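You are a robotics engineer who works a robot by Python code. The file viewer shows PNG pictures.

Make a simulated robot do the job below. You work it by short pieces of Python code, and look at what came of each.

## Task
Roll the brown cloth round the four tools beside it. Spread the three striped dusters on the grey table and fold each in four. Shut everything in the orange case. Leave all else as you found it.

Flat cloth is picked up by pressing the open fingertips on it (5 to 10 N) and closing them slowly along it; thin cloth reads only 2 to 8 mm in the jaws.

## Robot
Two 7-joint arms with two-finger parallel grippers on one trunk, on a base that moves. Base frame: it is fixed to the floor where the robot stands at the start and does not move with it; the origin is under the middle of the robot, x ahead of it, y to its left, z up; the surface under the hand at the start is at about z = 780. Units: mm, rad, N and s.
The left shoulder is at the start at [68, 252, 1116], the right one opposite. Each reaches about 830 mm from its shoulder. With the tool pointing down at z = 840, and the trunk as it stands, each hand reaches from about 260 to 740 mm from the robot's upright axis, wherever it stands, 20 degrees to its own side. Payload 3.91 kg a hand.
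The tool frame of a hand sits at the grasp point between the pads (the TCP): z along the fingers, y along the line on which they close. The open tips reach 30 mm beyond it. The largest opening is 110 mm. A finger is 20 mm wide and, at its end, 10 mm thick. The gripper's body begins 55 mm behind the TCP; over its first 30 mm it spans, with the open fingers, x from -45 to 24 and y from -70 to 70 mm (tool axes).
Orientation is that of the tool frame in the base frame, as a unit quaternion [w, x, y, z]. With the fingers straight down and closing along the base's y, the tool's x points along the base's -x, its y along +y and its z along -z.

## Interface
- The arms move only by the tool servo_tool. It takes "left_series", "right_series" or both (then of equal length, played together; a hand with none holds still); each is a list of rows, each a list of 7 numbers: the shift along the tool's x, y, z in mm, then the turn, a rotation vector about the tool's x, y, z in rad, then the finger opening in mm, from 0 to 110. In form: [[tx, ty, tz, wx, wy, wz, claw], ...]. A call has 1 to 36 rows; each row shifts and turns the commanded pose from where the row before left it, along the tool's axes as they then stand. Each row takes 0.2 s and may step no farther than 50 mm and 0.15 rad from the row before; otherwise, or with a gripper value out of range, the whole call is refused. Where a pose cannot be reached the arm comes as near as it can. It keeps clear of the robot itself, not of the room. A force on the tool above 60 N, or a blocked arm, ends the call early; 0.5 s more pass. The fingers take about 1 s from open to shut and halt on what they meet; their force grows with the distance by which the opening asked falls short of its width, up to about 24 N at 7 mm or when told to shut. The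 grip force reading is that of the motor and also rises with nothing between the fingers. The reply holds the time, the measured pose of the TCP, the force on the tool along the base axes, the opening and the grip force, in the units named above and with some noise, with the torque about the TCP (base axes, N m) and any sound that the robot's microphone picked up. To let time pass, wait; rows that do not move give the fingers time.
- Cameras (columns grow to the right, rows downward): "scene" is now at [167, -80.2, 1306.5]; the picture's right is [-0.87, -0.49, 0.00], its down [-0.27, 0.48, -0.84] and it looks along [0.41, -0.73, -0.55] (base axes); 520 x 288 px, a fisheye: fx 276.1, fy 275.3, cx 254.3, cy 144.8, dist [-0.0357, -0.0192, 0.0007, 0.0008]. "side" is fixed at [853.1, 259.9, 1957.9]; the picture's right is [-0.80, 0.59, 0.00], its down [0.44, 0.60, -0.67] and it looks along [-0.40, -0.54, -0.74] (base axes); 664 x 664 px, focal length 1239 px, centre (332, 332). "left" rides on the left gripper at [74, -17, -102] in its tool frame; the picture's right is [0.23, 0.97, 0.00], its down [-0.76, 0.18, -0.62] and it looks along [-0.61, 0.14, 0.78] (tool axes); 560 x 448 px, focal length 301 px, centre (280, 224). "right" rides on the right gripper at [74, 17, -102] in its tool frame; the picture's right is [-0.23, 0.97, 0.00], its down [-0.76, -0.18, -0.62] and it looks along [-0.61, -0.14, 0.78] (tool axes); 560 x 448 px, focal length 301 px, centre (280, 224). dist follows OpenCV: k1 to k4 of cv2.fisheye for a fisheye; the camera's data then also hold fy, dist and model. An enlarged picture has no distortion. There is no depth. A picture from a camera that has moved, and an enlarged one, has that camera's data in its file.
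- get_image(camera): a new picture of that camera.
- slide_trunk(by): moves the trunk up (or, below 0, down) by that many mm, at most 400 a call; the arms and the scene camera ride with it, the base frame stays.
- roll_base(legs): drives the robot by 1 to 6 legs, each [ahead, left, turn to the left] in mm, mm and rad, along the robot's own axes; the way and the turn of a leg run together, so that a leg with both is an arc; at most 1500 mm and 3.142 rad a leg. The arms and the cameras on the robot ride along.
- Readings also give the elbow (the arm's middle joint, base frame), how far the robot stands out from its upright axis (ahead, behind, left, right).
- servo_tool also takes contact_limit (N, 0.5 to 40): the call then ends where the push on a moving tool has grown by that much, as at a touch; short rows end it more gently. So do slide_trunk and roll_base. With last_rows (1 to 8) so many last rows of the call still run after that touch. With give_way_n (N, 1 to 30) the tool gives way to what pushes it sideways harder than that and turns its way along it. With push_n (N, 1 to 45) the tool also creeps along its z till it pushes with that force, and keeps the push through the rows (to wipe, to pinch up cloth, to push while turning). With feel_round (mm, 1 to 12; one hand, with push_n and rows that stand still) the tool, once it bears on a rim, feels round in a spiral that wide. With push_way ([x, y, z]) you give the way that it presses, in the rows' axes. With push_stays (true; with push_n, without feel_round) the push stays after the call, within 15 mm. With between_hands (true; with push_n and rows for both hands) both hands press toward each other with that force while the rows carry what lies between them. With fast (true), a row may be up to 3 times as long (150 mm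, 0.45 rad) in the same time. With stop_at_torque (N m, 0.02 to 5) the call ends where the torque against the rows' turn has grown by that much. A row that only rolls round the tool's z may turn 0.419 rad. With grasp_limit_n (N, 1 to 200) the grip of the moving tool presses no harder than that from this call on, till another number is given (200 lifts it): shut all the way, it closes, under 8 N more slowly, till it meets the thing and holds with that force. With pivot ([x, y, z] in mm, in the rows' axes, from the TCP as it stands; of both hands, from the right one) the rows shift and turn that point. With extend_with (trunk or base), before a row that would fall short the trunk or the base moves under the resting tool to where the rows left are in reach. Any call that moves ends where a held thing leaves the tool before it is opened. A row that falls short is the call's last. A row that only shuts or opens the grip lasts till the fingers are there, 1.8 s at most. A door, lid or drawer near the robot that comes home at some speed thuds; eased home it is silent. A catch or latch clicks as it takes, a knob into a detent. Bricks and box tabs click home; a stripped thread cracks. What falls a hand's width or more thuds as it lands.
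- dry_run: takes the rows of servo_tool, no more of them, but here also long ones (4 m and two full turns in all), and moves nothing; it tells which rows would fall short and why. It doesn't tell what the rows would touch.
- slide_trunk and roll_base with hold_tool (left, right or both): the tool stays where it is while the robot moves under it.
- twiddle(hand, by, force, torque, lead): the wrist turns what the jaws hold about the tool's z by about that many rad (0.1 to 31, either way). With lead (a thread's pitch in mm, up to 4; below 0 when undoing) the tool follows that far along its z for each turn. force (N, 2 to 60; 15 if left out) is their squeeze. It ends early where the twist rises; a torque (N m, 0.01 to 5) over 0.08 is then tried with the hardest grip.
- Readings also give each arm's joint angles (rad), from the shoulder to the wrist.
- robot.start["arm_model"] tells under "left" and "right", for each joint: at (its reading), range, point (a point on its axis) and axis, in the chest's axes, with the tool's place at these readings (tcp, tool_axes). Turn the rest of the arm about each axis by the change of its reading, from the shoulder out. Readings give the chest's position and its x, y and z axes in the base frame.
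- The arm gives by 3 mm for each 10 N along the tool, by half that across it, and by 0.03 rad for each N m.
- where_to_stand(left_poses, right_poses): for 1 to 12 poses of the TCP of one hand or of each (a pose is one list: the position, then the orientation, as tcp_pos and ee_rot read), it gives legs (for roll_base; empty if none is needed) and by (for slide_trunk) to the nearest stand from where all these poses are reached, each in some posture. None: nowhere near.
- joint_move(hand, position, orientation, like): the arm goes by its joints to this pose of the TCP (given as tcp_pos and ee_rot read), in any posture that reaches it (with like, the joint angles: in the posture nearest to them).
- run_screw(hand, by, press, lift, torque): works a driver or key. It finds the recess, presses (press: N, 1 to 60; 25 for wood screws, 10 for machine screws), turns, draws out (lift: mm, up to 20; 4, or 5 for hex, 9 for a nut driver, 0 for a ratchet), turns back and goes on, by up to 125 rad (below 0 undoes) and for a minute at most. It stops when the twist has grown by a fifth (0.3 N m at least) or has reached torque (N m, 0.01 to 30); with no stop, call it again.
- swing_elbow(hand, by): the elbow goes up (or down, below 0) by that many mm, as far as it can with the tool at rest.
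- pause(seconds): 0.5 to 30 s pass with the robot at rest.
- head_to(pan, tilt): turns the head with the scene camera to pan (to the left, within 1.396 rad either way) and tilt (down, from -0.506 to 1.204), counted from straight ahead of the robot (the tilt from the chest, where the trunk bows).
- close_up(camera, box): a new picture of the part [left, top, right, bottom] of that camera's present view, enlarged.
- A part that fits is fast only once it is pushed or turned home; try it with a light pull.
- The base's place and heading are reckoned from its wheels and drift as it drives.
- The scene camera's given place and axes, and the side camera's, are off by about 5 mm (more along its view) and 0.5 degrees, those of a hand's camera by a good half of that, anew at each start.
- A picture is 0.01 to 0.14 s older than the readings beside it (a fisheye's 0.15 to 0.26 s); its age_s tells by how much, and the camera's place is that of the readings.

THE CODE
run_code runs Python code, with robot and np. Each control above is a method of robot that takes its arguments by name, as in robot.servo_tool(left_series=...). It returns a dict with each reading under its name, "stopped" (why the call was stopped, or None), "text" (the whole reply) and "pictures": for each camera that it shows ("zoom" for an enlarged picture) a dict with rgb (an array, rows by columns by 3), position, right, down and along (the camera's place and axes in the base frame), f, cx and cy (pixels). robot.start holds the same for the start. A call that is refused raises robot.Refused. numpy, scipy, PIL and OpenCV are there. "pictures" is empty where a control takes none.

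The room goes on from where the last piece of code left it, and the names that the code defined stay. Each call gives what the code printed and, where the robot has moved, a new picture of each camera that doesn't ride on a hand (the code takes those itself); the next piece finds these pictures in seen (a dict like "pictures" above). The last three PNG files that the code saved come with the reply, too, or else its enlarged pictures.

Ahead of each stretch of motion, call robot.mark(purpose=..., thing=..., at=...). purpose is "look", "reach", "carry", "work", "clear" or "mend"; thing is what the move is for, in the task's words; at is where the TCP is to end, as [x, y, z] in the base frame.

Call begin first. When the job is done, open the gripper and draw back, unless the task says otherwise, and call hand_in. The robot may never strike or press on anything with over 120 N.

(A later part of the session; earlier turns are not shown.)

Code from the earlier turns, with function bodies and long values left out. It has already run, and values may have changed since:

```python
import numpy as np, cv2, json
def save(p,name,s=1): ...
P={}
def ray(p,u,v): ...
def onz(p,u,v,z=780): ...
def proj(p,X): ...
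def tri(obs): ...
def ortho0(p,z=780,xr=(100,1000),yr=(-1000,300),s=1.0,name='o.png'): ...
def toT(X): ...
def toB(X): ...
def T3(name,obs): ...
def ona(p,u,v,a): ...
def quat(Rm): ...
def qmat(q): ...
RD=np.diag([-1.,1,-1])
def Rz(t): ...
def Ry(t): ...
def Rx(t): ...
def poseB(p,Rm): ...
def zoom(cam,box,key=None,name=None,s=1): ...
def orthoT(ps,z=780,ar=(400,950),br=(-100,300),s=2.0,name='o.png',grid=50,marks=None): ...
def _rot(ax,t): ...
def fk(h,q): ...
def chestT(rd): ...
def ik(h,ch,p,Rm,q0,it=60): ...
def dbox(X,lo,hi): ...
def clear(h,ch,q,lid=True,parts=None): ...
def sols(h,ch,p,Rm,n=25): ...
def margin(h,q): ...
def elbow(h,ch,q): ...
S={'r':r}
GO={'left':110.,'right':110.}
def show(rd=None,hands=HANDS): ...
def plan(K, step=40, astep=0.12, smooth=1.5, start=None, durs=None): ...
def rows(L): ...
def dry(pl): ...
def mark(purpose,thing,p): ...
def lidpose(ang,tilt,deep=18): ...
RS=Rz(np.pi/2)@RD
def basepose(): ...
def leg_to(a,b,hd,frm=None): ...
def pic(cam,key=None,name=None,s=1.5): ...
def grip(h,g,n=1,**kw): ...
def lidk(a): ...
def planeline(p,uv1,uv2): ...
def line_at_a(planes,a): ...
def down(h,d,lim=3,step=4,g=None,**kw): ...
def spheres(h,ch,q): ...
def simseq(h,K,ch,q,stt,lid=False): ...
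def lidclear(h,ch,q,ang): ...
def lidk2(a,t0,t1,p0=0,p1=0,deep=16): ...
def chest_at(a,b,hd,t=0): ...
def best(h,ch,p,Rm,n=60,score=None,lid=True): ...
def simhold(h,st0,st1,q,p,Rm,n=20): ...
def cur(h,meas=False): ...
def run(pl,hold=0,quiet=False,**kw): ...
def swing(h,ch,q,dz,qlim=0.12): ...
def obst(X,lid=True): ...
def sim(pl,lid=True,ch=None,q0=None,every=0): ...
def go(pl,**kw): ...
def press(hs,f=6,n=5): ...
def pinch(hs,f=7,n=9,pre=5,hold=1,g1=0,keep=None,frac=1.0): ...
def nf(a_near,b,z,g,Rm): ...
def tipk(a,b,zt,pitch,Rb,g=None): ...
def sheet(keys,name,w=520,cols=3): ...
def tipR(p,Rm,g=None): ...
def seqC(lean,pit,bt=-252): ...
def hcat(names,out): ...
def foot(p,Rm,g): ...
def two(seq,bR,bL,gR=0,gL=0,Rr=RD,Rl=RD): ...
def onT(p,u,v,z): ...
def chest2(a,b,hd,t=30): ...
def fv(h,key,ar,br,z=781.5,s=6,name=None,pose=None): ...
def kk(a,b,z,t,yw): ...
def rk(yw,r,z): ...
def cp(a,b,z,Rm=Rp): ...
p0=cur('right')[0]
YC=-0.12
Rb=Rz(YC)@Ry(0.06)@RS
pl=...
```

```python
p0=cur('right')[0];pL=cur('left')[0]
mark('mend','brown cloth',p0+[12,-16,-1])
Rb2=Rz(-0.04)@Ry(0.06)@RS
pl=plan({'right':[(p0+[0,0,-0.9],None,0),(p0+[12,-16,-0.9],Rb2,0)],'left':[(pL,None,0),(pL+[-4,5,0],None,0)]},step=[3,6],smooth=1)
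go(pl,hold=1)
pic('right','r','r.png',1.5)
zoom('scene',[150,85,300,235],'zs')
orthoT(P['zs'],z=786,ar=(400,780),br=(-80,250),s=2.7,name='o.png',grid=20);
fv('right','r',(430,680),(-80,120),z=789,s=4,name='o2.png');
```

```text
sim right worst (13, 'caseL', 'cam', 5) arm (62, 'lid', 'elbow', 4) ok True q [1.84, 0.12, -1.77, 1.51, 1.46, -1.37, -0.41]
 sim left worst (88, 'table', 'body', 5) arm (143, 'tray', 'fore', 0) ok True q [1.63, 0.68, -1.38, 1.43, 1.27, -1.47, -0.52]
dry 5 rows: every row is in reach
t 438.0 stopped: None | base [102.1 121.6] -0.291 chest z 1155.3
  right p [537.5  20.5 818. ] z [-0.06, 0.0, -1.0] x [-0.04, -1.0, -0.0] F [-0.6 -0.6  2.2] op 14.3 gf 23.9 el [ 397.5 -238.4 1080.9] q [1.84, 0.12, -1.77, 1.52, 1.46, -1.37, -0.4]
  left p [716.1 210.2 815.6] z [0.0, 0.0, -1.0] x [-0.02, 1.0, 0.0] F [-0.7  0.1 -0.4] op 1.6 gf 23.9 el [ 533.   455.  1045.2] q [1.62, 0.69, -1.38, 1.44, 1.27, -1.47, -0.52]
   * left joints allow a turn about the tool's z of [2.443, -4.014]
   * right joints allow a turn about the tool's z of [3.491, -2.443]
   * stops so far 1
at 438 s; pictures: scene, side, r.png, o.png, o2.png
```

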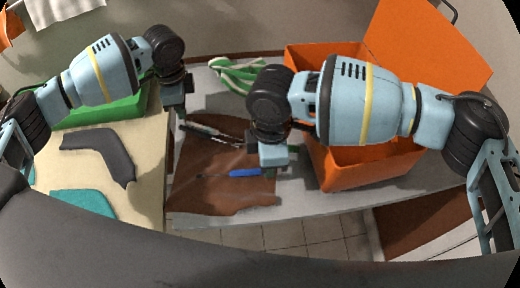

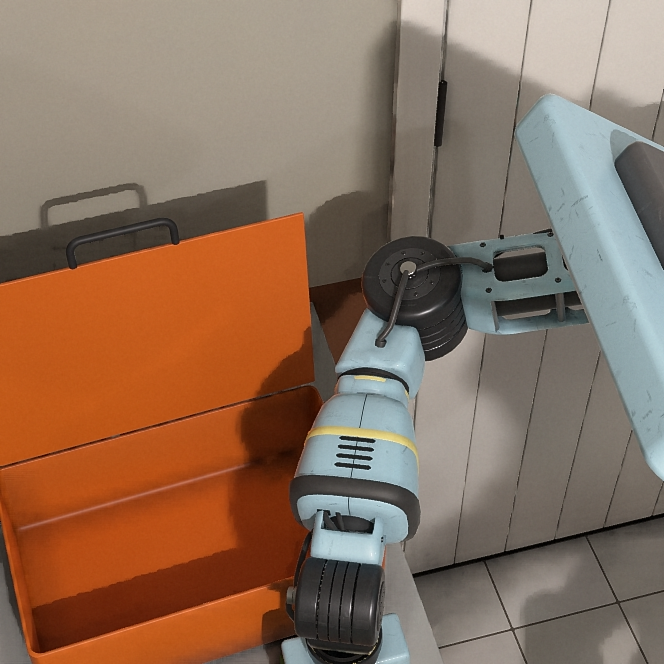

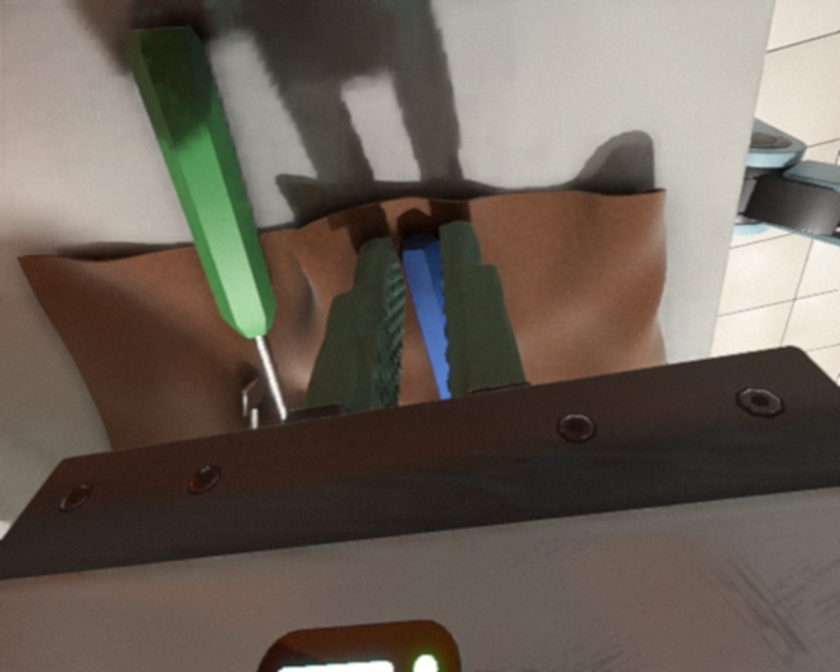

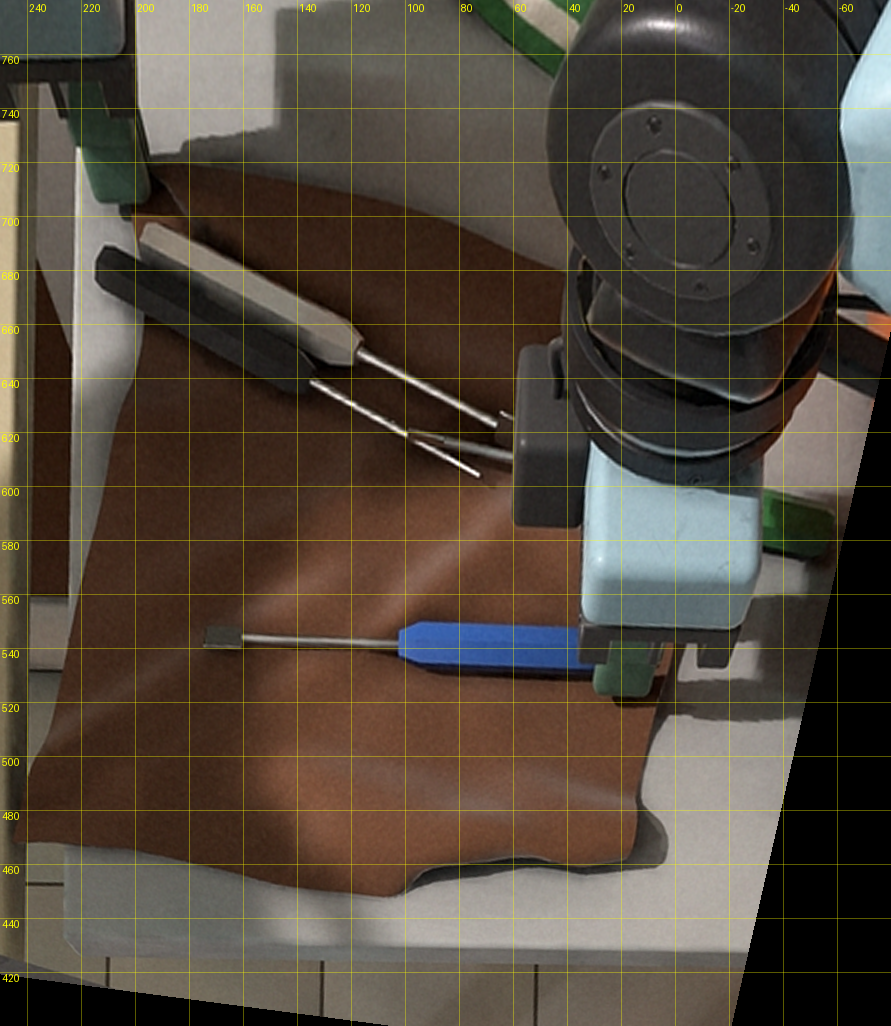

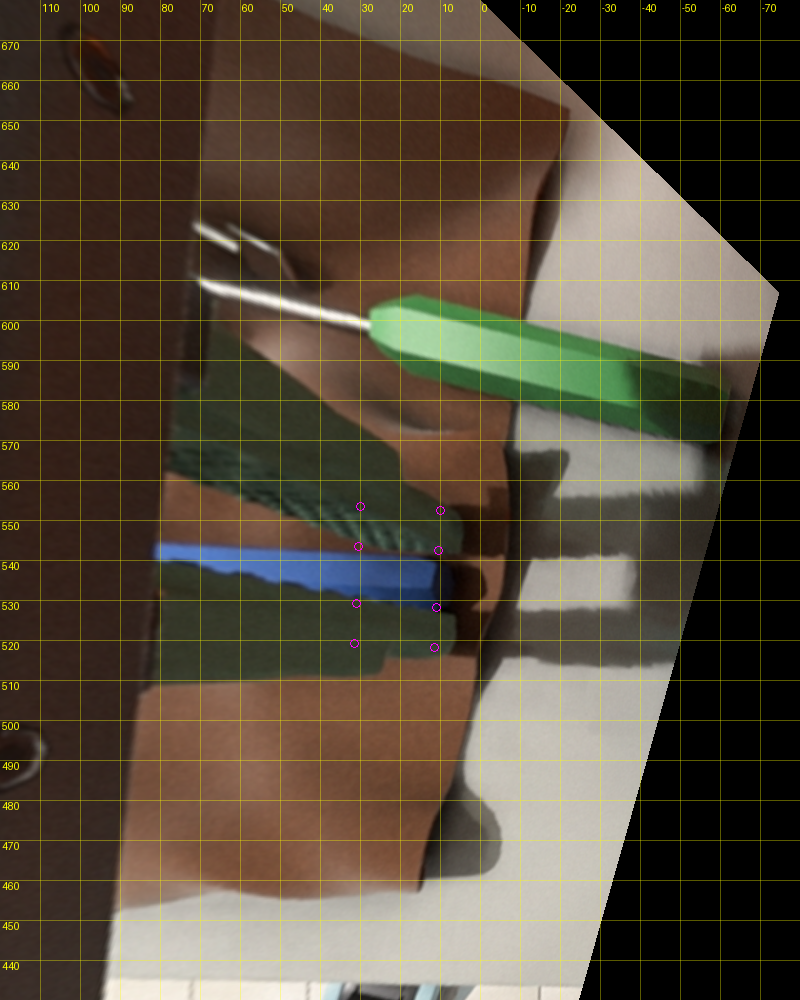

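```python
print(S['r']['text'])
pic('side','d')
zoom('side',[230,560,430,664],'zd','zd.png',1.2)
```

```text
clock: 438.0
left_tcp_pos: [744.1, -57.8, 815.6]
left_ee_rot: [0.0, 0.816, 0.578, 0.003]
left_ft_force: [-0.6, 0.3, -0.4]
left_torque: [-0.05, -0.07, 0.0]
left_opening: 1.6
left_grip_force: 23.9
left_joint angles: [1.625, 0.686, -1.375, 1.435, 1.271, -1.471, -0.518]
left_elbow: [659.8, 236.1, 1045.2]
right_tcp_pos: [509.8, -171.7, 818.0]
right_ee_rot: [-0.016, -0.549, 0.835, 0.025]
right_ft_force: [-0.8, -0.3, 2.2]
right_torque: [0.04, -0.05, 0.02]
right_opening: 14.3
right_grip_force: 23.9
right_joint angles: [1.841, 0.124, -1.766, 1.517, 1.456, -1.368, -0.4]
right_elbow: [287.0, -364.0, 1080.9]
left joints allow a turn about the tool's z of: [2.443, -4.014]
right joints allow a turn about the tool's z of: [3.491, -2.443]
trunk travel left (down, up): [-409.0, 105.0]
robot x, y, heading: [138.6, 77.4, -0.654]
stands out: [630.0, 290.0, 510.0, 320.0]
chest position: [173.6, 55.7, 1155.3]
chest axes: [[0.713, -0.5491, -0.436], [0.6102, 0.7923, 0.0001], [0.3454, -0.2661, 0.8999]]
head pan, tilt: [0.162, 0.998]
stops so far: 1
at 438 s; pictures: zd.png
```

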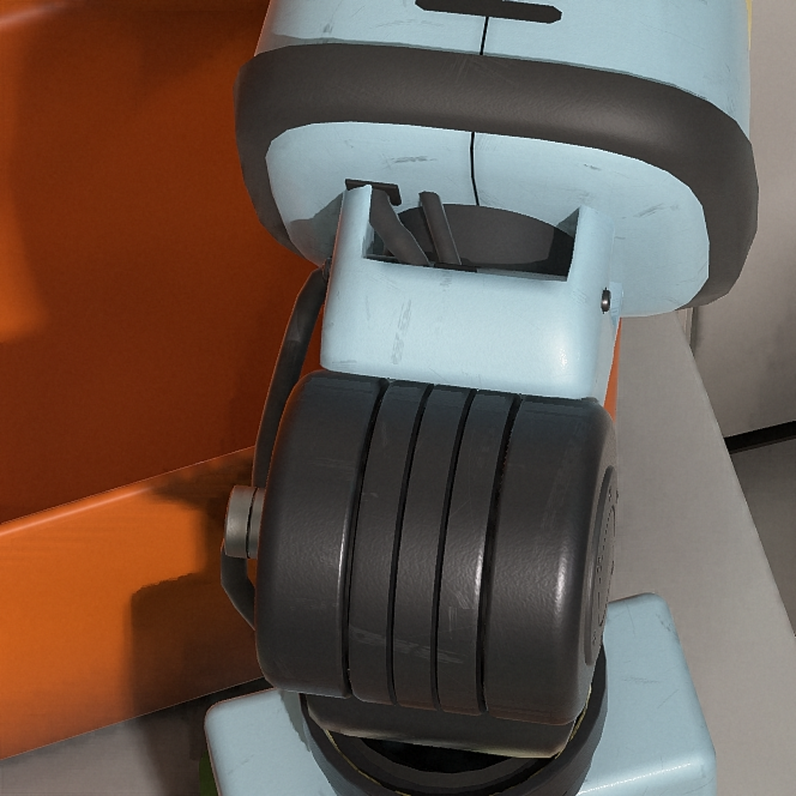

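```python
mark('carry','blue tool',(536,40,818))
Rb=Rz(YC)@Ry(0.06)@RS
run(plan({'right':[((537,24,820.5),None,0),((535,40,820),Rb,0),((535,40,818),Rb,0)]},step=[6,9,3],smooth=1),quiet=True)
grip('right',27)
Rg=Rz(-0.23)@Rx(-0.15)@RS
mark('reach','green tool',tipR((586.5,-25,806),Rg)[0])
pl=plan({'right':[((535,40,850),None,30),((565,0,855),Rz(-0.2)@Rx(-0.1)@RS,32),tipR((586.5,-25,808),Rg,32)]},step=[18,25,18],smooth=1.2)
go(pl)
pic('right','r','r.png',1.5)
fv('right','r',(490,660),(-80,120),z=790,s=4.5,name='o2.png');
```

```text
t 439.9 stopped: None | base [102.1 121.6] -0.291 chest z 1155.2
  right p [535.6  39.4 816.7] z [-0.06, 0.01, -1.0] x [-0.11, -0.99, 0.0] F [-0.4  0.1 -0.7] op 27.4 gf 0.0 el [ 400.7 -224.3 1077.1] q [1.83, 0.08, -1.76, 1.5, 1.45, -1.38, -0.31]
   * left_mean force [-0.58, 0.47, -0.27]
   * right_mean force [-0.48, -0.04, 0.25]
   * right joints allow a turn about the tool's z of [3.316, -2.618]
   * stops so far 1
 sim right worst (23, 'caseL', 'body', 8) arm (64, 'lid', 'elbow', 5) ok True q [1.9, 0.08, -1.78, 1.34, 1.45, -1.47, -0.34]
dry 8 rows: every row is in reach
t 441.8 stopped: None | base [102.1 121.6] -0.291 chest z 1156.1
  right p [587.7 -20.5 837.7] z [-0.04, -0.15, -0.99] x [-0.23, -0.96, 0.15] F [-0.4 -0.  -0.8] op 30.4 gf 0.0 el [ 404.8 -224.  1100.1] q [1.9, 0.07, -1.78, 1.33, 1.45, -1.48, -0.34]
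   * right joints allow a turn about the tool's z of [3.316, -2.618]
   * stops so far 1
at 442 s; pictures: scene, side, r.png, o2.png
```

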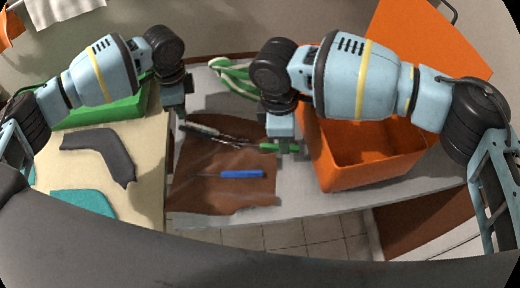

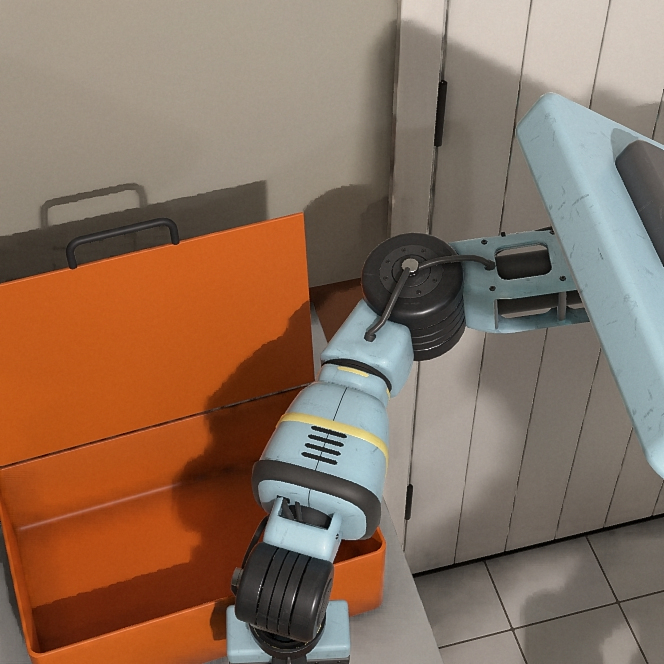

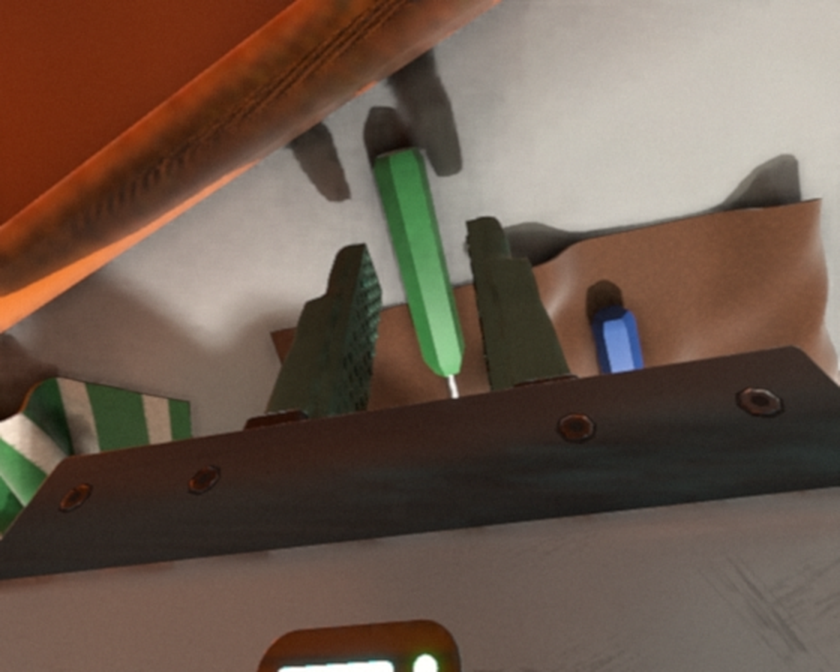

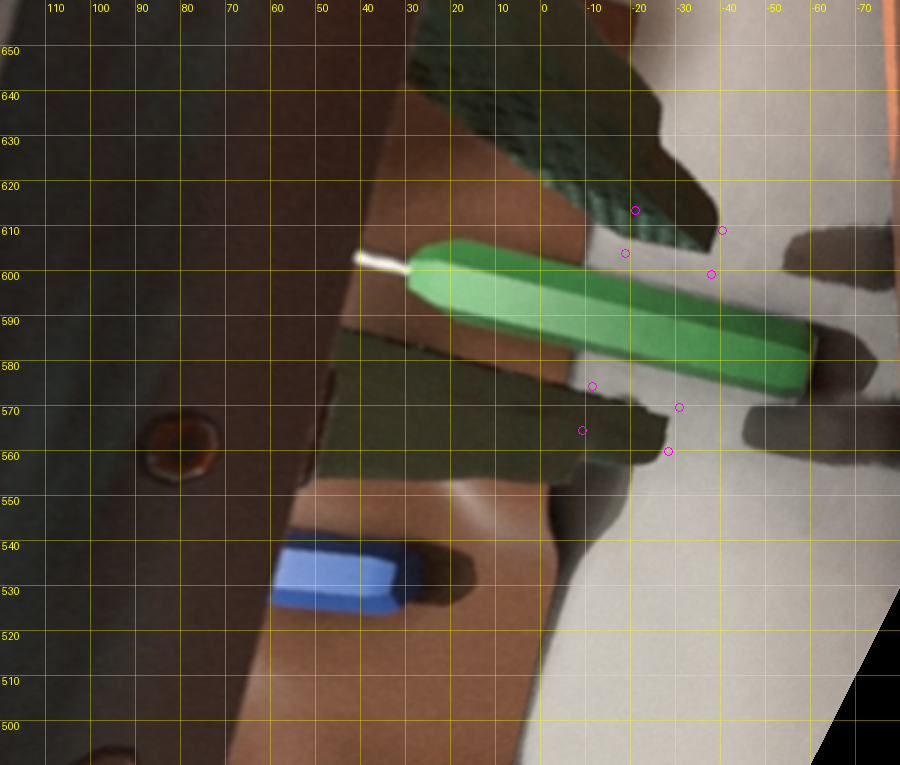

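```python
mark('reach','green tool',tipR((588,-25,785.5),Rg)[0])
run(plan({'right':[tipR((588,-25,785.5),Rg,30)]},step=9,smooth=1),quiet=True)
grip('right',0)
Rg2=Rz(YC)@Rx(-0.15)@RS
mark('carry','green tool',tipR((563,65,800),Rg2)[0])
pl=plan({'right':[tipR((587,-25,812),Rg,0),tipR((568,10,816),Rg2,0),tipR((563,65,812),Rg2,0),tipR((563,65,800),Rg2,0)]},step=[14,22,22,10],smooth=1.2)
go(pl)
pic('right','r','r.png',1.5)
fv('right','r',(490,660),(-40,160),z=790,s=4.5,name='o2.png');
zoom('scene',[150,85,300,235],'zs')
orthoT(P['zs'],z=789,ar=(400,780),br=(-80,250),s=2.7,name='o.png',grid=20);
```

```text
t 443.7 stopped: None | base [102.1 121.6] -0.291 chest z 1156.2
  right p [588.5 -21.  815.3] z [-0.04, -0.14, -0.99] x [-0.22, -0.96, 0.15] F [-0.4 -0.  -0.7] op 16.8 gf 23.7 el [ 403.8 -221.  1087.1] q [1.86, 0.07, -1.79, 1.3, 1.42, -1.44, -0.36]
   * left_mean force [-0.38, 0.35, -0.36]
   * right_mean force [-0.42, 0.11, -0.69]
   * right joints allow a turn about the tool's z of [3.665, -2.618]
   * stops so far 1
 sim right worst (15, 'caseL', 'cam', 0) arm (64, 'caseL', 'fore', 0) ok True q [1.86, -0.12, -1.78, 1.29, 1.43, -1.48, -0.3]
dry 9 rows: every row is in reach
t 446.0 stopped: None | base [102.1 121.6] -0.291 chest z 1156.2
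  right p [563.2  69.6 829.3] z [-0.01, -0.15, -0.99] x [-0.11, -0.98, 0.15] F [-0.4 -0.  -1. ] op 16.8 gf 23.8 el [ 415.2 -161.  1090. ] q [1.86, -0.12, -1.78, 1.3, 1.42, -1.48, -0.3]
   * right joints allow a turn about the tool's z of [3.316, -2.618]
   * stops so far 1
at 446 s; pictures: scene, side, r.png, o2.png, o.png
```

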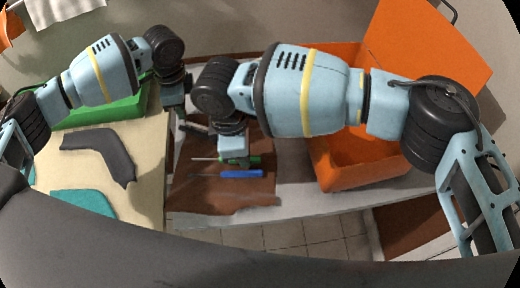

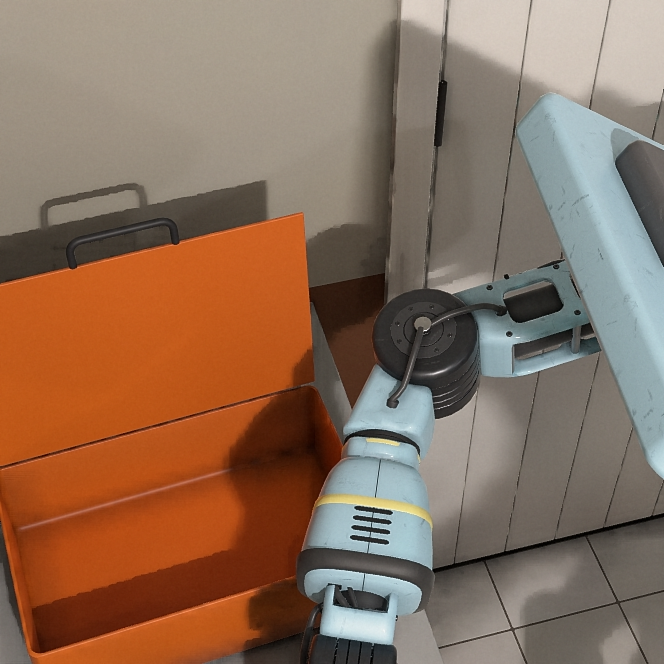

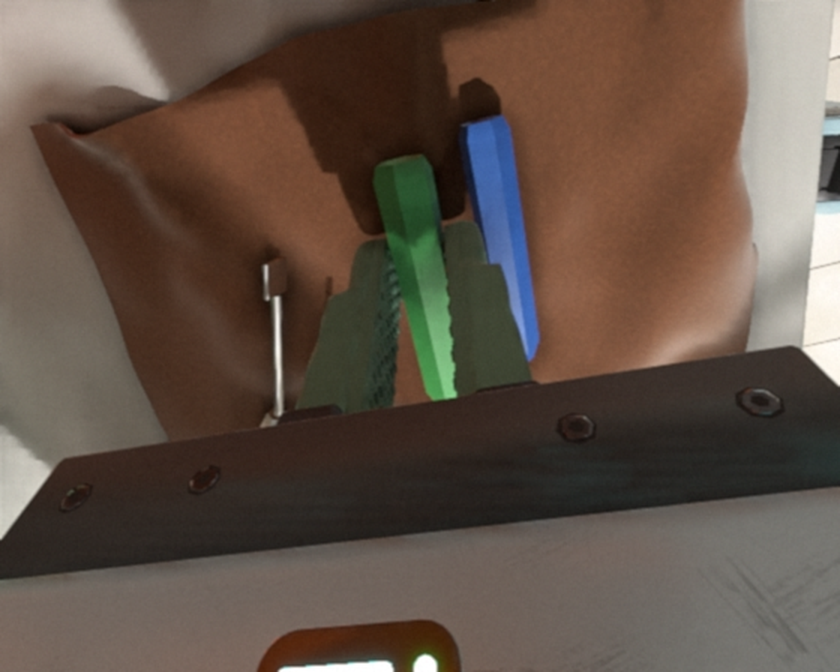

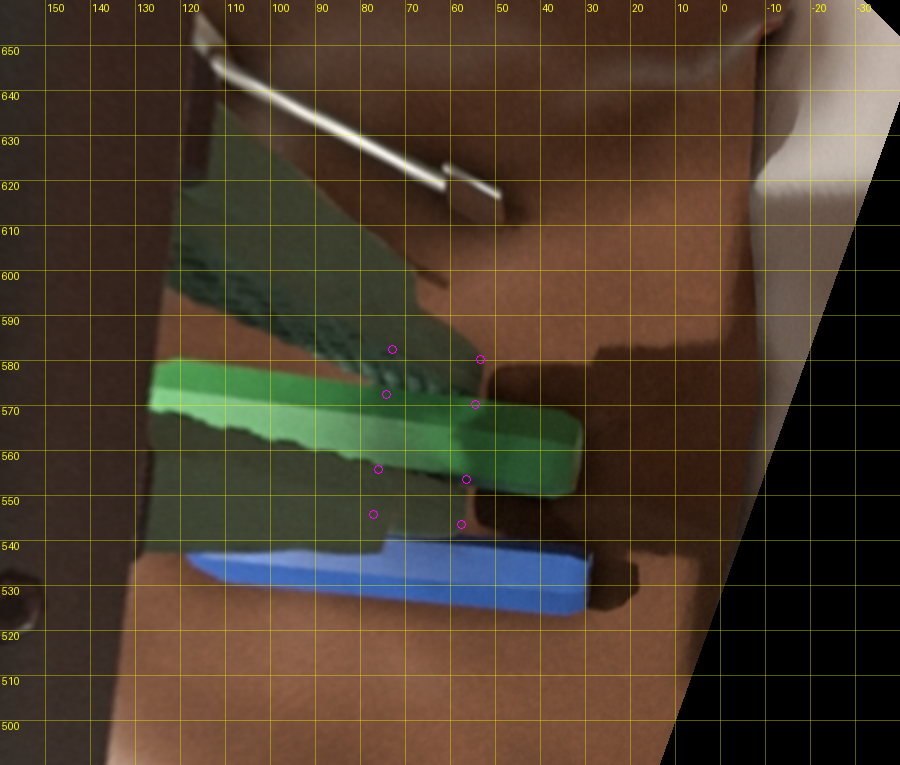

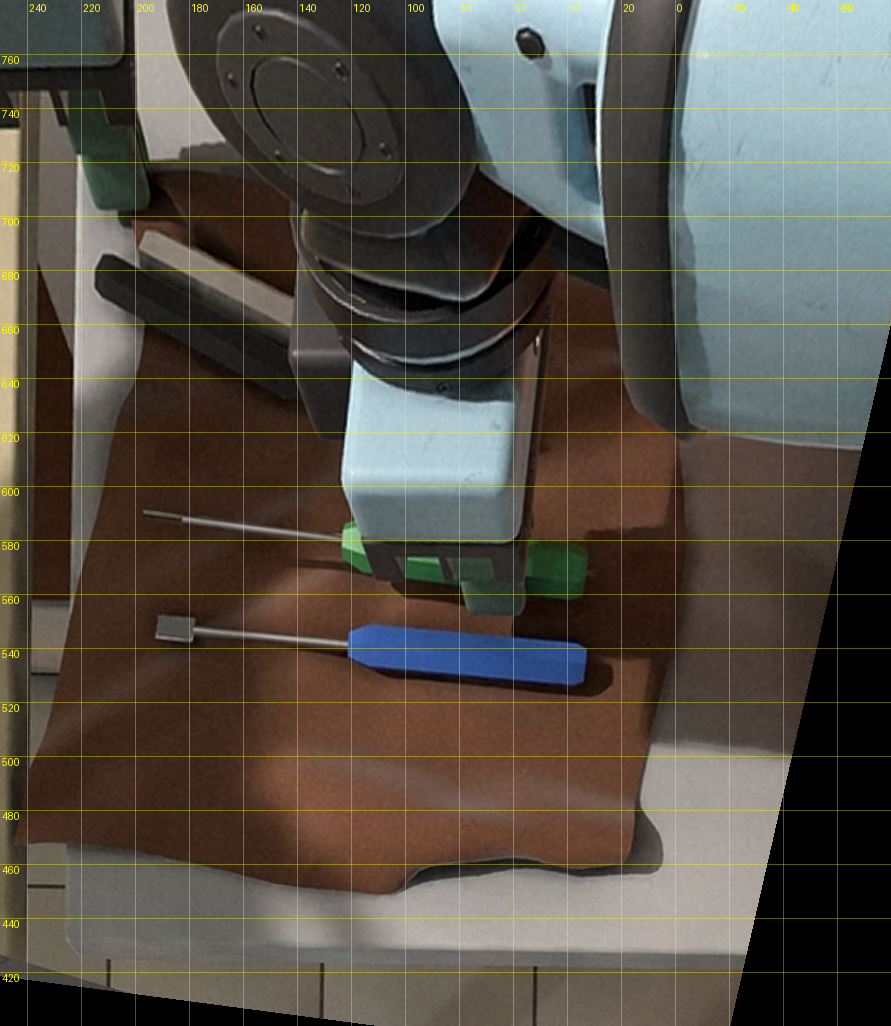

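```python
Rg3=Rz(-0.05)@Ry(-0.07)@Rx(-0.15)@RS
mark('carry','green tool',tipR((562.5,65,786.5),Rg3)[0])
run(plan({'right':[tipR((562.5,65,795),Rg3,0),tipR((562.5,65,787),Rg3,0)]},step=[5,4],smooth=1),contact_limit=3)
p0=cur('right')[0]
run(plan({'right':[(p0+[0.5,0,0],None,18),(p0+[4,0,0],None,25)]},step=[10,2],durs=[2,2],smooth=0),quiet=True)
pic('right','r','r.png',1.5)
Rp0=Rz(-np.pi/2-0.5)@RD
KL=[((716,210,816),None,24),((716,212,850),None,30),((690,190,860),Rz(-1.85)@RD,45),((666,167,846),Rp0,52)]
KR=[(p0+[4,0,18],None,25),((555,55,865),Rz(-0.2)@RS,30),((480,10,880),Rz(-0.85)@RS,38),((425,-15,870),Rz(-1.5)@RS,40)]
mark('reach','black and white tools',(666,167,846))
pl=plan({'left':KL,'right':KR},step=[12,25,35,35],astep=0.14,durs=[2,0,0,0])
go(pl)
pic('left','l','l.png',1.5)
fv('left','l',(590,740),(90,250),z=789,s=5,name='o2.png');
zoom('scene',[150,85,300,235],'zs')
orthoT(P['zs'],z=789,ar=(400,780),br=(-80,250),s=2.7,name='o.png',grid=20);
```

```text
t 447.2 stopped: None | base [102.1 121.6] -0.291 chest z 1155.5
  right p [561.   70.3 817.3] z [0.06, -0.16, -0.99] x [-0.07, -0.99, 0.15] F [-0.5  0.1 -0.8] op 16.8 gf 23.7 el [ 415.4 -164.3 1089.9] q [1.87, -0.11, -1.83, 1.35, 1.36, -1.43, -0.29]
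   * right joints allow a turn about the tool's z of [3.84, -2.618]
   * stops so far 1
 sim left worst (89, 'table', 'body', 0) arm (144, 'tray', 'fore', 0) ok True q [1.67, 0.67, -1.41, 1.63, 1.3, -1.53, -0.83]
 sim right worst (37, 'caseL', 'body', 14) arm (48, 'lid', 'elbow', 10) ok True q [1.86, 0.38, -1.7, 2.11, 1.35, -1.49, 1.39]
dry 15 rows: every row is in reach
t 452.2 stopped: None | base [102.1 121.6] -0.291 chest z 1154.8
  left p [665.5 166.3 845.5] z [0.0, 0.0, -1.0] x [0.48, 0.88, 0.0] F [-0.6  0.4 -0.4] op 51.8 gf 0.0 el [ 538.3  447.1 1051.9] q [1.66, 0.66, -1.39, 1.63, 1.28, -1.54, -0.83]
  right p [424.8 -14.6 869.2] z [0.0, 0.0, -1.0] x [-1.0, -0.07, -0.0] F [-0.2  0.  -0.7] op 38.4 gf 0.2 el [ 362.8 -315.8 1092.8] q [1.87, 0.38, -1.71, 2.12, 1.35, -1.48, 1.4]
   * left joints allow a turn about the tool's z of [2.094, -4.014]
   * right joints allow a turn about the tool's z of [1.745, -4.363]
   * stops so far 1
at 452 s; pictures: scene, side, l.png, o2.png, o.png
```

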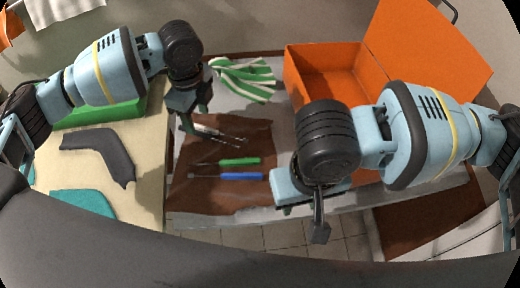

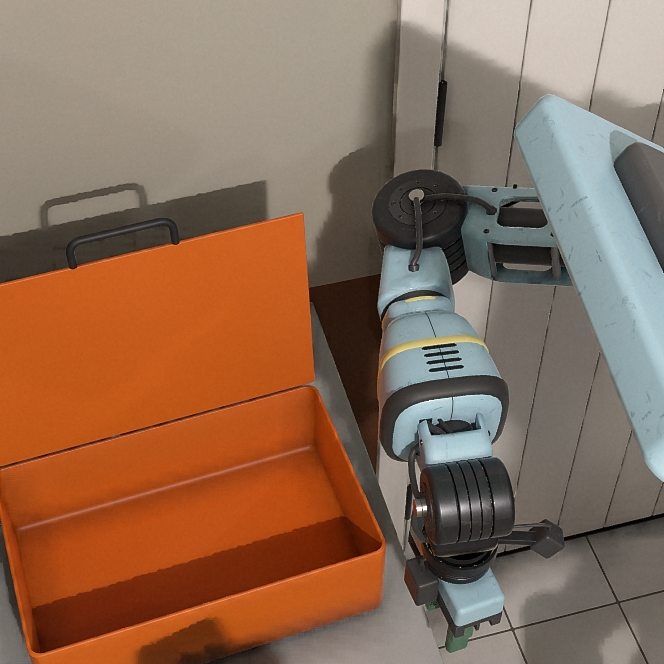

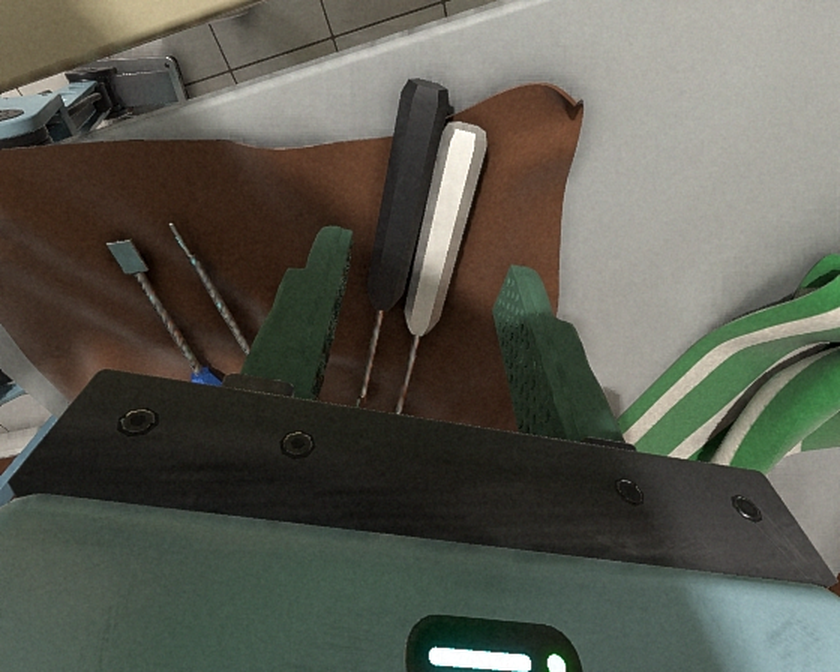

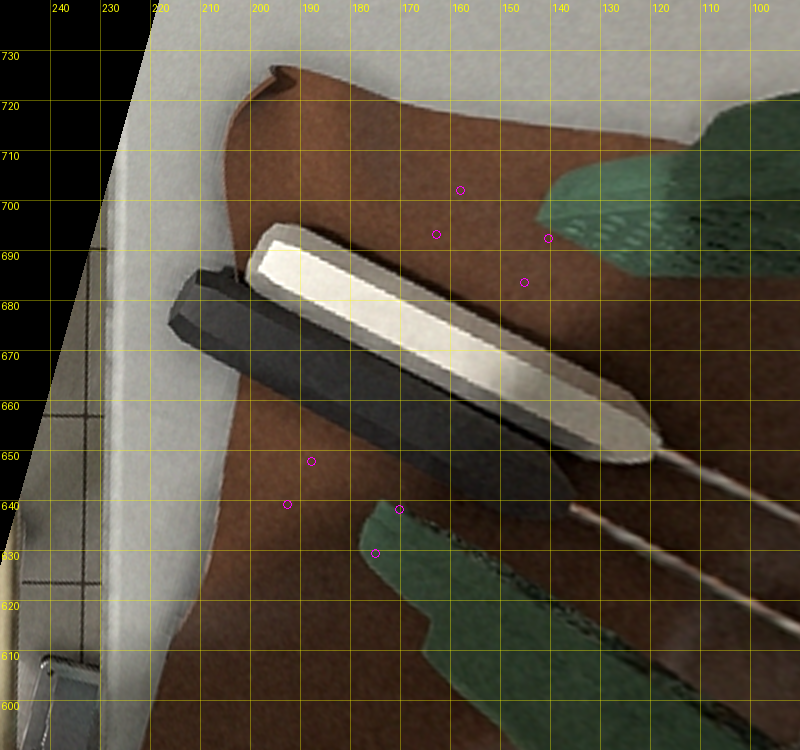

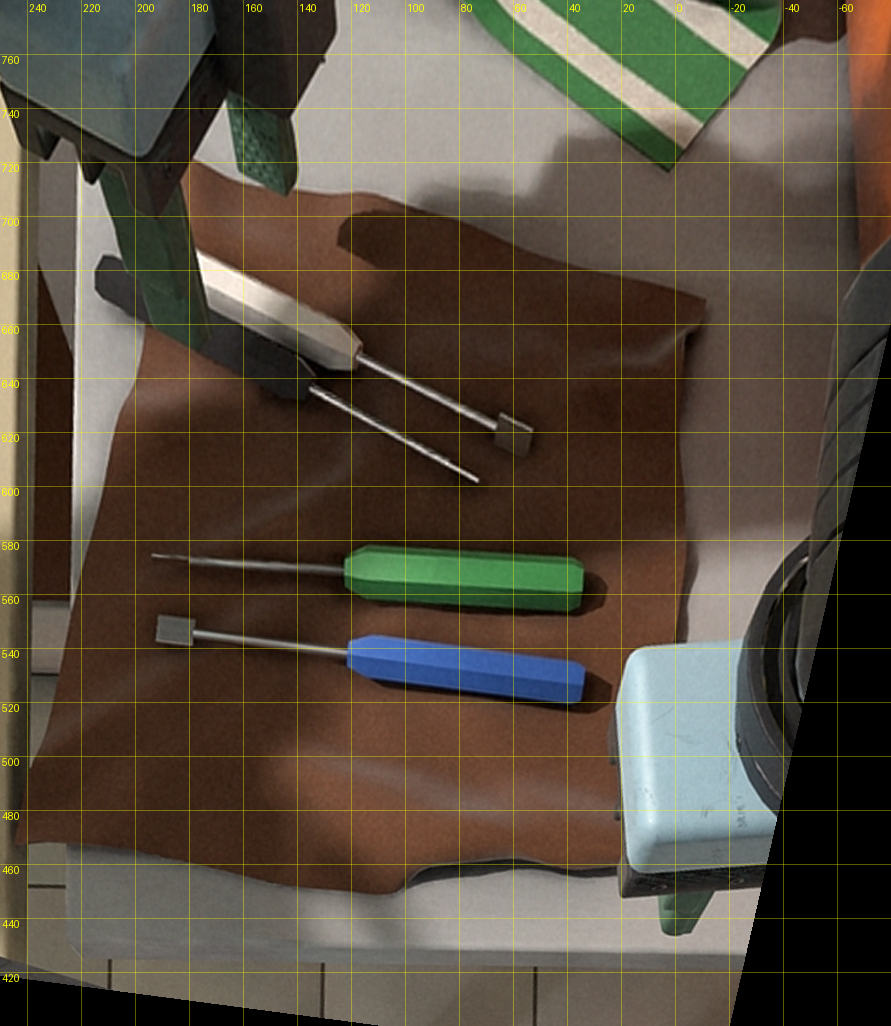

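```python
Rr=Rz(-0.05)@RD
mark('reach','black and white tools',(665,167,812.5))
pl=plan({'left':[((665.5,167,835),None,48),((665,167,820),None,45),((665,167,812.5),None,44)],
 'right':[((470,55,860),Rr,40),((500,74,832),Rr,40),((502,74,816),Rr,40)]},step=[30,18,8],smooth=1)
go(pl)
rd=robot.servo_tool(left_series=[[0,0,0,0,0,0,g] for g in (40,37,34,31,28,24,0)],grasp_limit_n=10);S['r']=rd;GO['left']=0;show(rd,['left'])
pic('left','l','l.png',1.5)
pic('right','r','r.png',1.5)
fv('right','r',(440,600),(0,160),z=789,s=5,name='o2.png');
```

```text
sim left worst (86, 'table', 'body', 9) arm (160, 'cream', 'fore', 9) ok True q [1.61, 0.65, -1.41, 1.6, 1.24, -1.49, -0.85]
 sim right worst (37, 'caseL', 'body', 0) arm (49, 'lid', 'elbow', 2) ok True q [1.78, 0.05, -1.73, 1.62, 1.31, -1.42, 1.38]
dry 9 rows: every row is in reach
t 454.7 stopped: None | base [102.1 121.6] -0.291 chest z 1156.2
  left p [665.4 167.4 812. ] z [0.0, 0.0, -1.0] x [0.48, 0.88, 0.0] F [-0.5  0.5 -0.4] op 42.8 gf 0.1 el [ 535.2  444.  1041.1] q [1.62, 0.65, -1.43, 1.59, 1.25, -1.48, -0.85]
  right p [500.8  73.8 815.9] z [-0.0, -0.0, -1.0] x [-1.0, 0.05, 0.0] F [-0.3 -0.  -0.4] op 38.4 gf 0.1 el [ 398.4 -212.4 1056.9] q [1.76, 0.05, -1.72, 1.62, 1.3, -1.43, 1.36]
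   * left joints allow a turn about the tool's z of [2.094, -4.189]
   * right joints allow a turn about the tool's z of [1.92, -4.363]
   * stops so far 1
t 466.7 stopped: None | base [102.1 121.6] -0.291 chest z 1156.2
  left p [665.3 167.4 812.1] z [0.0, 0.0, -1.0] x [0.48, 0.88, 0.0] F [-1.   0.5 -0.6] op 30.8 gf 9.1 el [ 535.2  444.  1041.1] q [1.62, 0.65, -1.43, 1.59, 1.25, -1.48, -0.85]
   * left_mean force [-0.59, 0.66, -0.59]
   * right_mean force [-0.31, 0.16, -0.49]
   * left joints allow a turn about the tool's z of [2.094, -4.189]
   * stops so far 1
at 467 s; pictures: scene, side, l.png, r.png, o2.png
```

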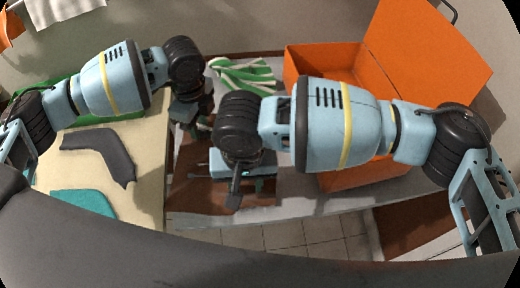

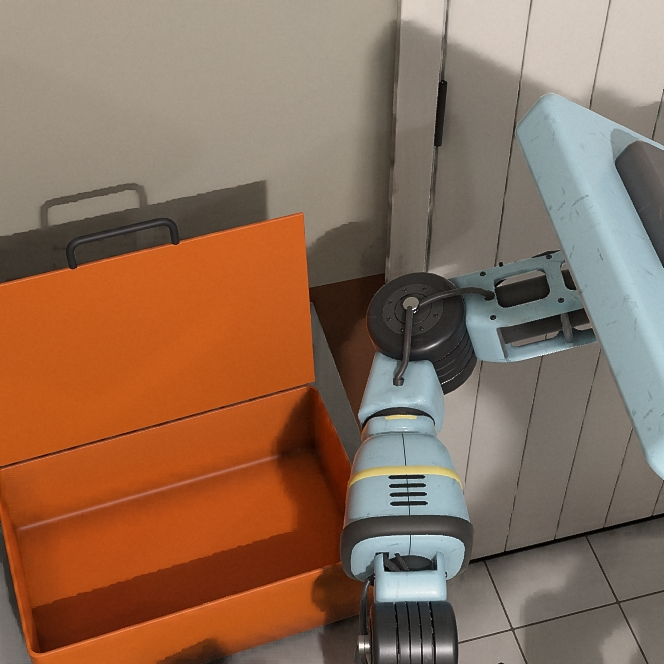

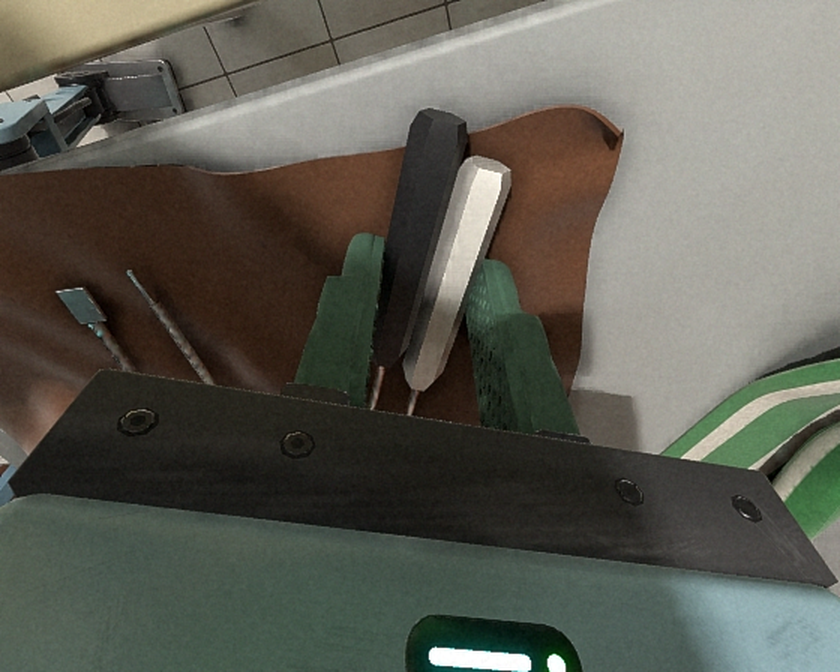

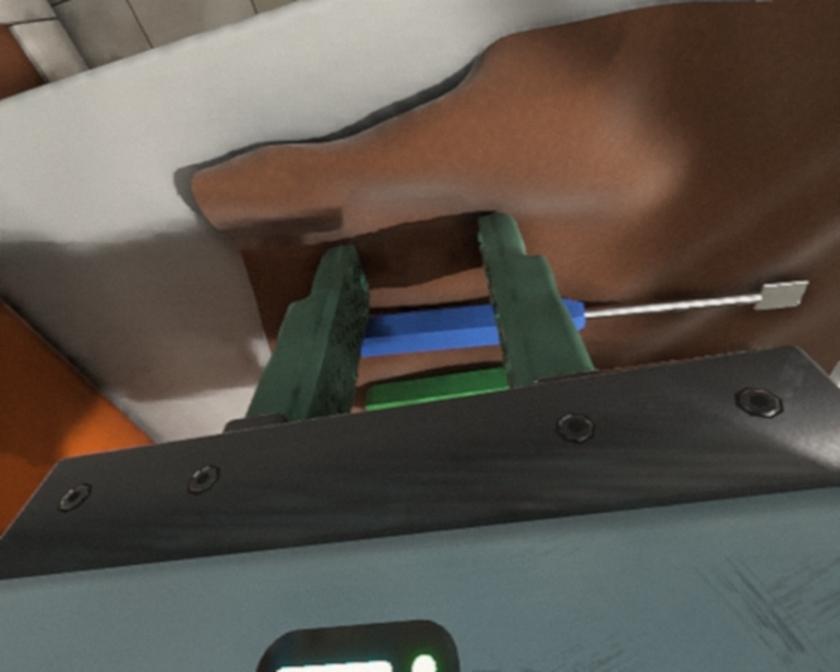

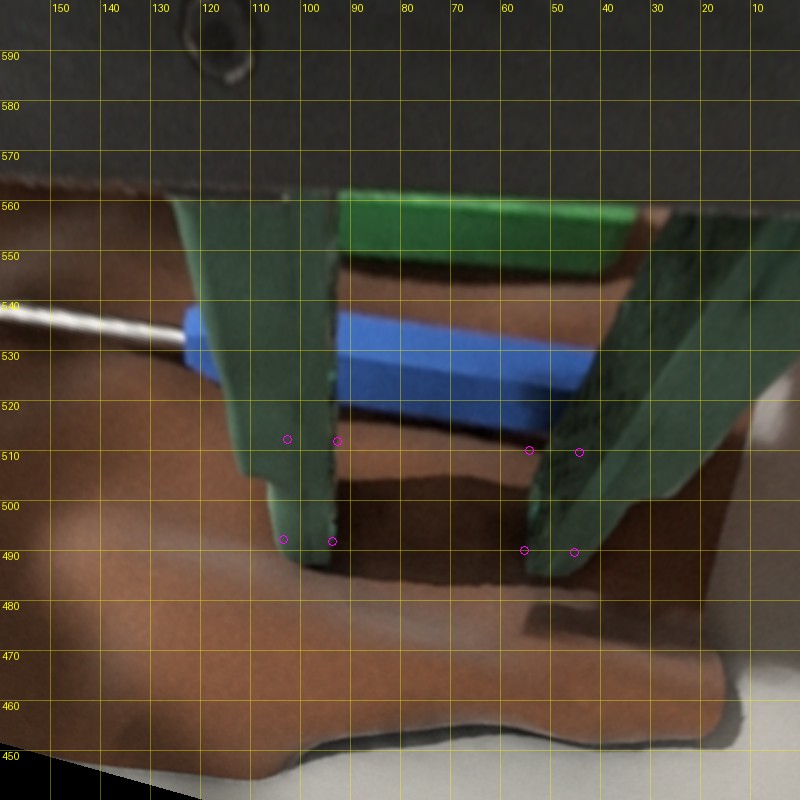

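```python
mark('work','blue tool',(520.5,74,816))
Rr=Rz(-0.04)@RD
run(plan({'right':[((520.5,74,816),Rr,40)],'left':[((665,167,835),None,0)]},step=5,smooth=1),quiet=True)
pic('right','r','r.png',1.5)
pic('left','l','l.png',1.5)
show()
def lk(a,b,z,yw): return ((a,b,z),Rz(yw)@RD,0)
KL=[lk(660,165,865,-1.9),lk(645,150,875,-1.0),lk(620,125,878,0),lk(585,100,875,0.9),lk(560,79,862,1.52)]
KR=[((508,70,830),None,40),((470,40,862),None,40),((430,-20,868),None,40),((415,-50,868),None,40),((415,-50,868),None,40)]
pl=plan({'left':KL,'right':KR},step=30,astep=0.14)
sim(pl,every=6);dry(pl)
```

```text
t 468.9 stopped: None | base [102.1 121.6] -0.291 chest z 1154.5
  left p [665.1 167.2 835.3] z [0.0, 0.0, -1.0] x [0.48, 0.88, 0.0] F [-0.6  0.3 -0.5] op 30.8 gf 9.2 el [ 537.3  446.9 1049. ] q [1.65, 0.66, -1.4, 1.63, 1.28, -1.52, -0.83]
  right p [520.6  73.9 815.8] z [-0.0, -0.0, -1.0] x [-1.0, 0.05, 0.0] F [-0.5 -0.2 -0.6] op 38.4 gf 0.0 el [ 402.3 -205.5 1060.8] q [1.78, 0.02, -1.72, 1.54, 1.33, -1.42, 1.31]
   * left joints allow a turn about the tool's z of [2.094, -4.189]
   * right joints allow a turn about the tool's z of [1.745, -4.189]
   * stops so far 1
    left 0 True [665.1 167.2 835.3] el [ 537.7  446.7 1048.9] [1.65, 0.66, -1.4, 1.62, 1.27, -1.53, -0.83] (109, 'table', 'body')
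    left 6 True [651.1 156.1 871. ] el [ 539.7  443.9 1052.3] [1.66, 0.65, -1.32, 1.7, 1.29, -1.63, -0.07] (145, 'table', 'body')
    left 12 True [633.7 138.7 876.4] el [ 539.   431.3 1039.1] [1.61, 0.61, -1.26, 1.74, 1.25, -1.69, 0.8] (149, 'caseL', 'body')
    left 18 True [609.6 117.6 877.1] el [ 535.6  413.5 1019.2] [1.55, 0.55, -1.19, 1.78, 1.2, -1.76, 1.68] (132, 'caseL', 'body')
    left 24 True [577.7  93.8 871.2] el [526.  389.8 990.2] [1.46, 0.46, -1.12, 1.83, 1.11, -1.85, 2.57] (100, 'caseL', 'cam')
    left 28 True [560.  79. 862.] el [501.  362.9 946.5] [1.3, 0.35, -0.97, 1.85, 0.95, -1.98, 2.97] (81, 'caseL', 'cam')
 sim left worst (81, 'caseL', 'cam', 28) arm (99, 'cream', 'elbow', 28) ok True q [1.3, 0.35, -0.97, 1.85, 0.95, -1.98, 2.97]
    right 0 True [520.6  73.9 815.8] el [ 402.5 -205.5 1061.1] [1.78, 0.02, -1.72, 1.54, 1.33, -1.42, 1.31] (71, 'caseL', 'fore')
    right 6 True [485.4  52.1 849.1] el [ 396.5 -240.6 1077.9] [1.83, 0.13, -1.69, 1.77, 1.36, -1.47, 1.42] (60, 'lid', 'elbow')
    right 12 True [451.9  12.9 864.7] el [ 379.3 -284.9 1087.3] [1.86, 0.27, -1.69, 1.97, 1.36, -1.49, 1.47] (44, 'caseL', 'body')
    right 18 True [425.6 -28.9 868. ] el [ 354.2 -326.9 1091.8] [1.86, 0.42, -1.7, 2.12, 1.35, -1.48, 1.47] (35, 'caseL', 'body')
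    right 24 True [415. -50. 868.] el [ 339.1 -346.7 1093.8] [1.87, 0.49, -1.71, 2.18, 1.34, -1.48, 1.46] (41, 'caseL', 'body')
    right 28 True [415. -50. 868.] el [ 339.1 -346.7 1093.8] [1.87, 0.49, -1.71, 2.18, 1.34, -1.48, 1.46] (41, 'caseL', 'body')
 sim right worst (34, 'caseN', 'body', 15) arm (49, 'lid', 'elbow', 12) ok True q [1.87, 0.49, -1.71, 2.18, 1.34, -1.48, 1.46]
dry 28 rows: every row is in reach
at 470 s; pictures: scene, side, r.png, l.png
```

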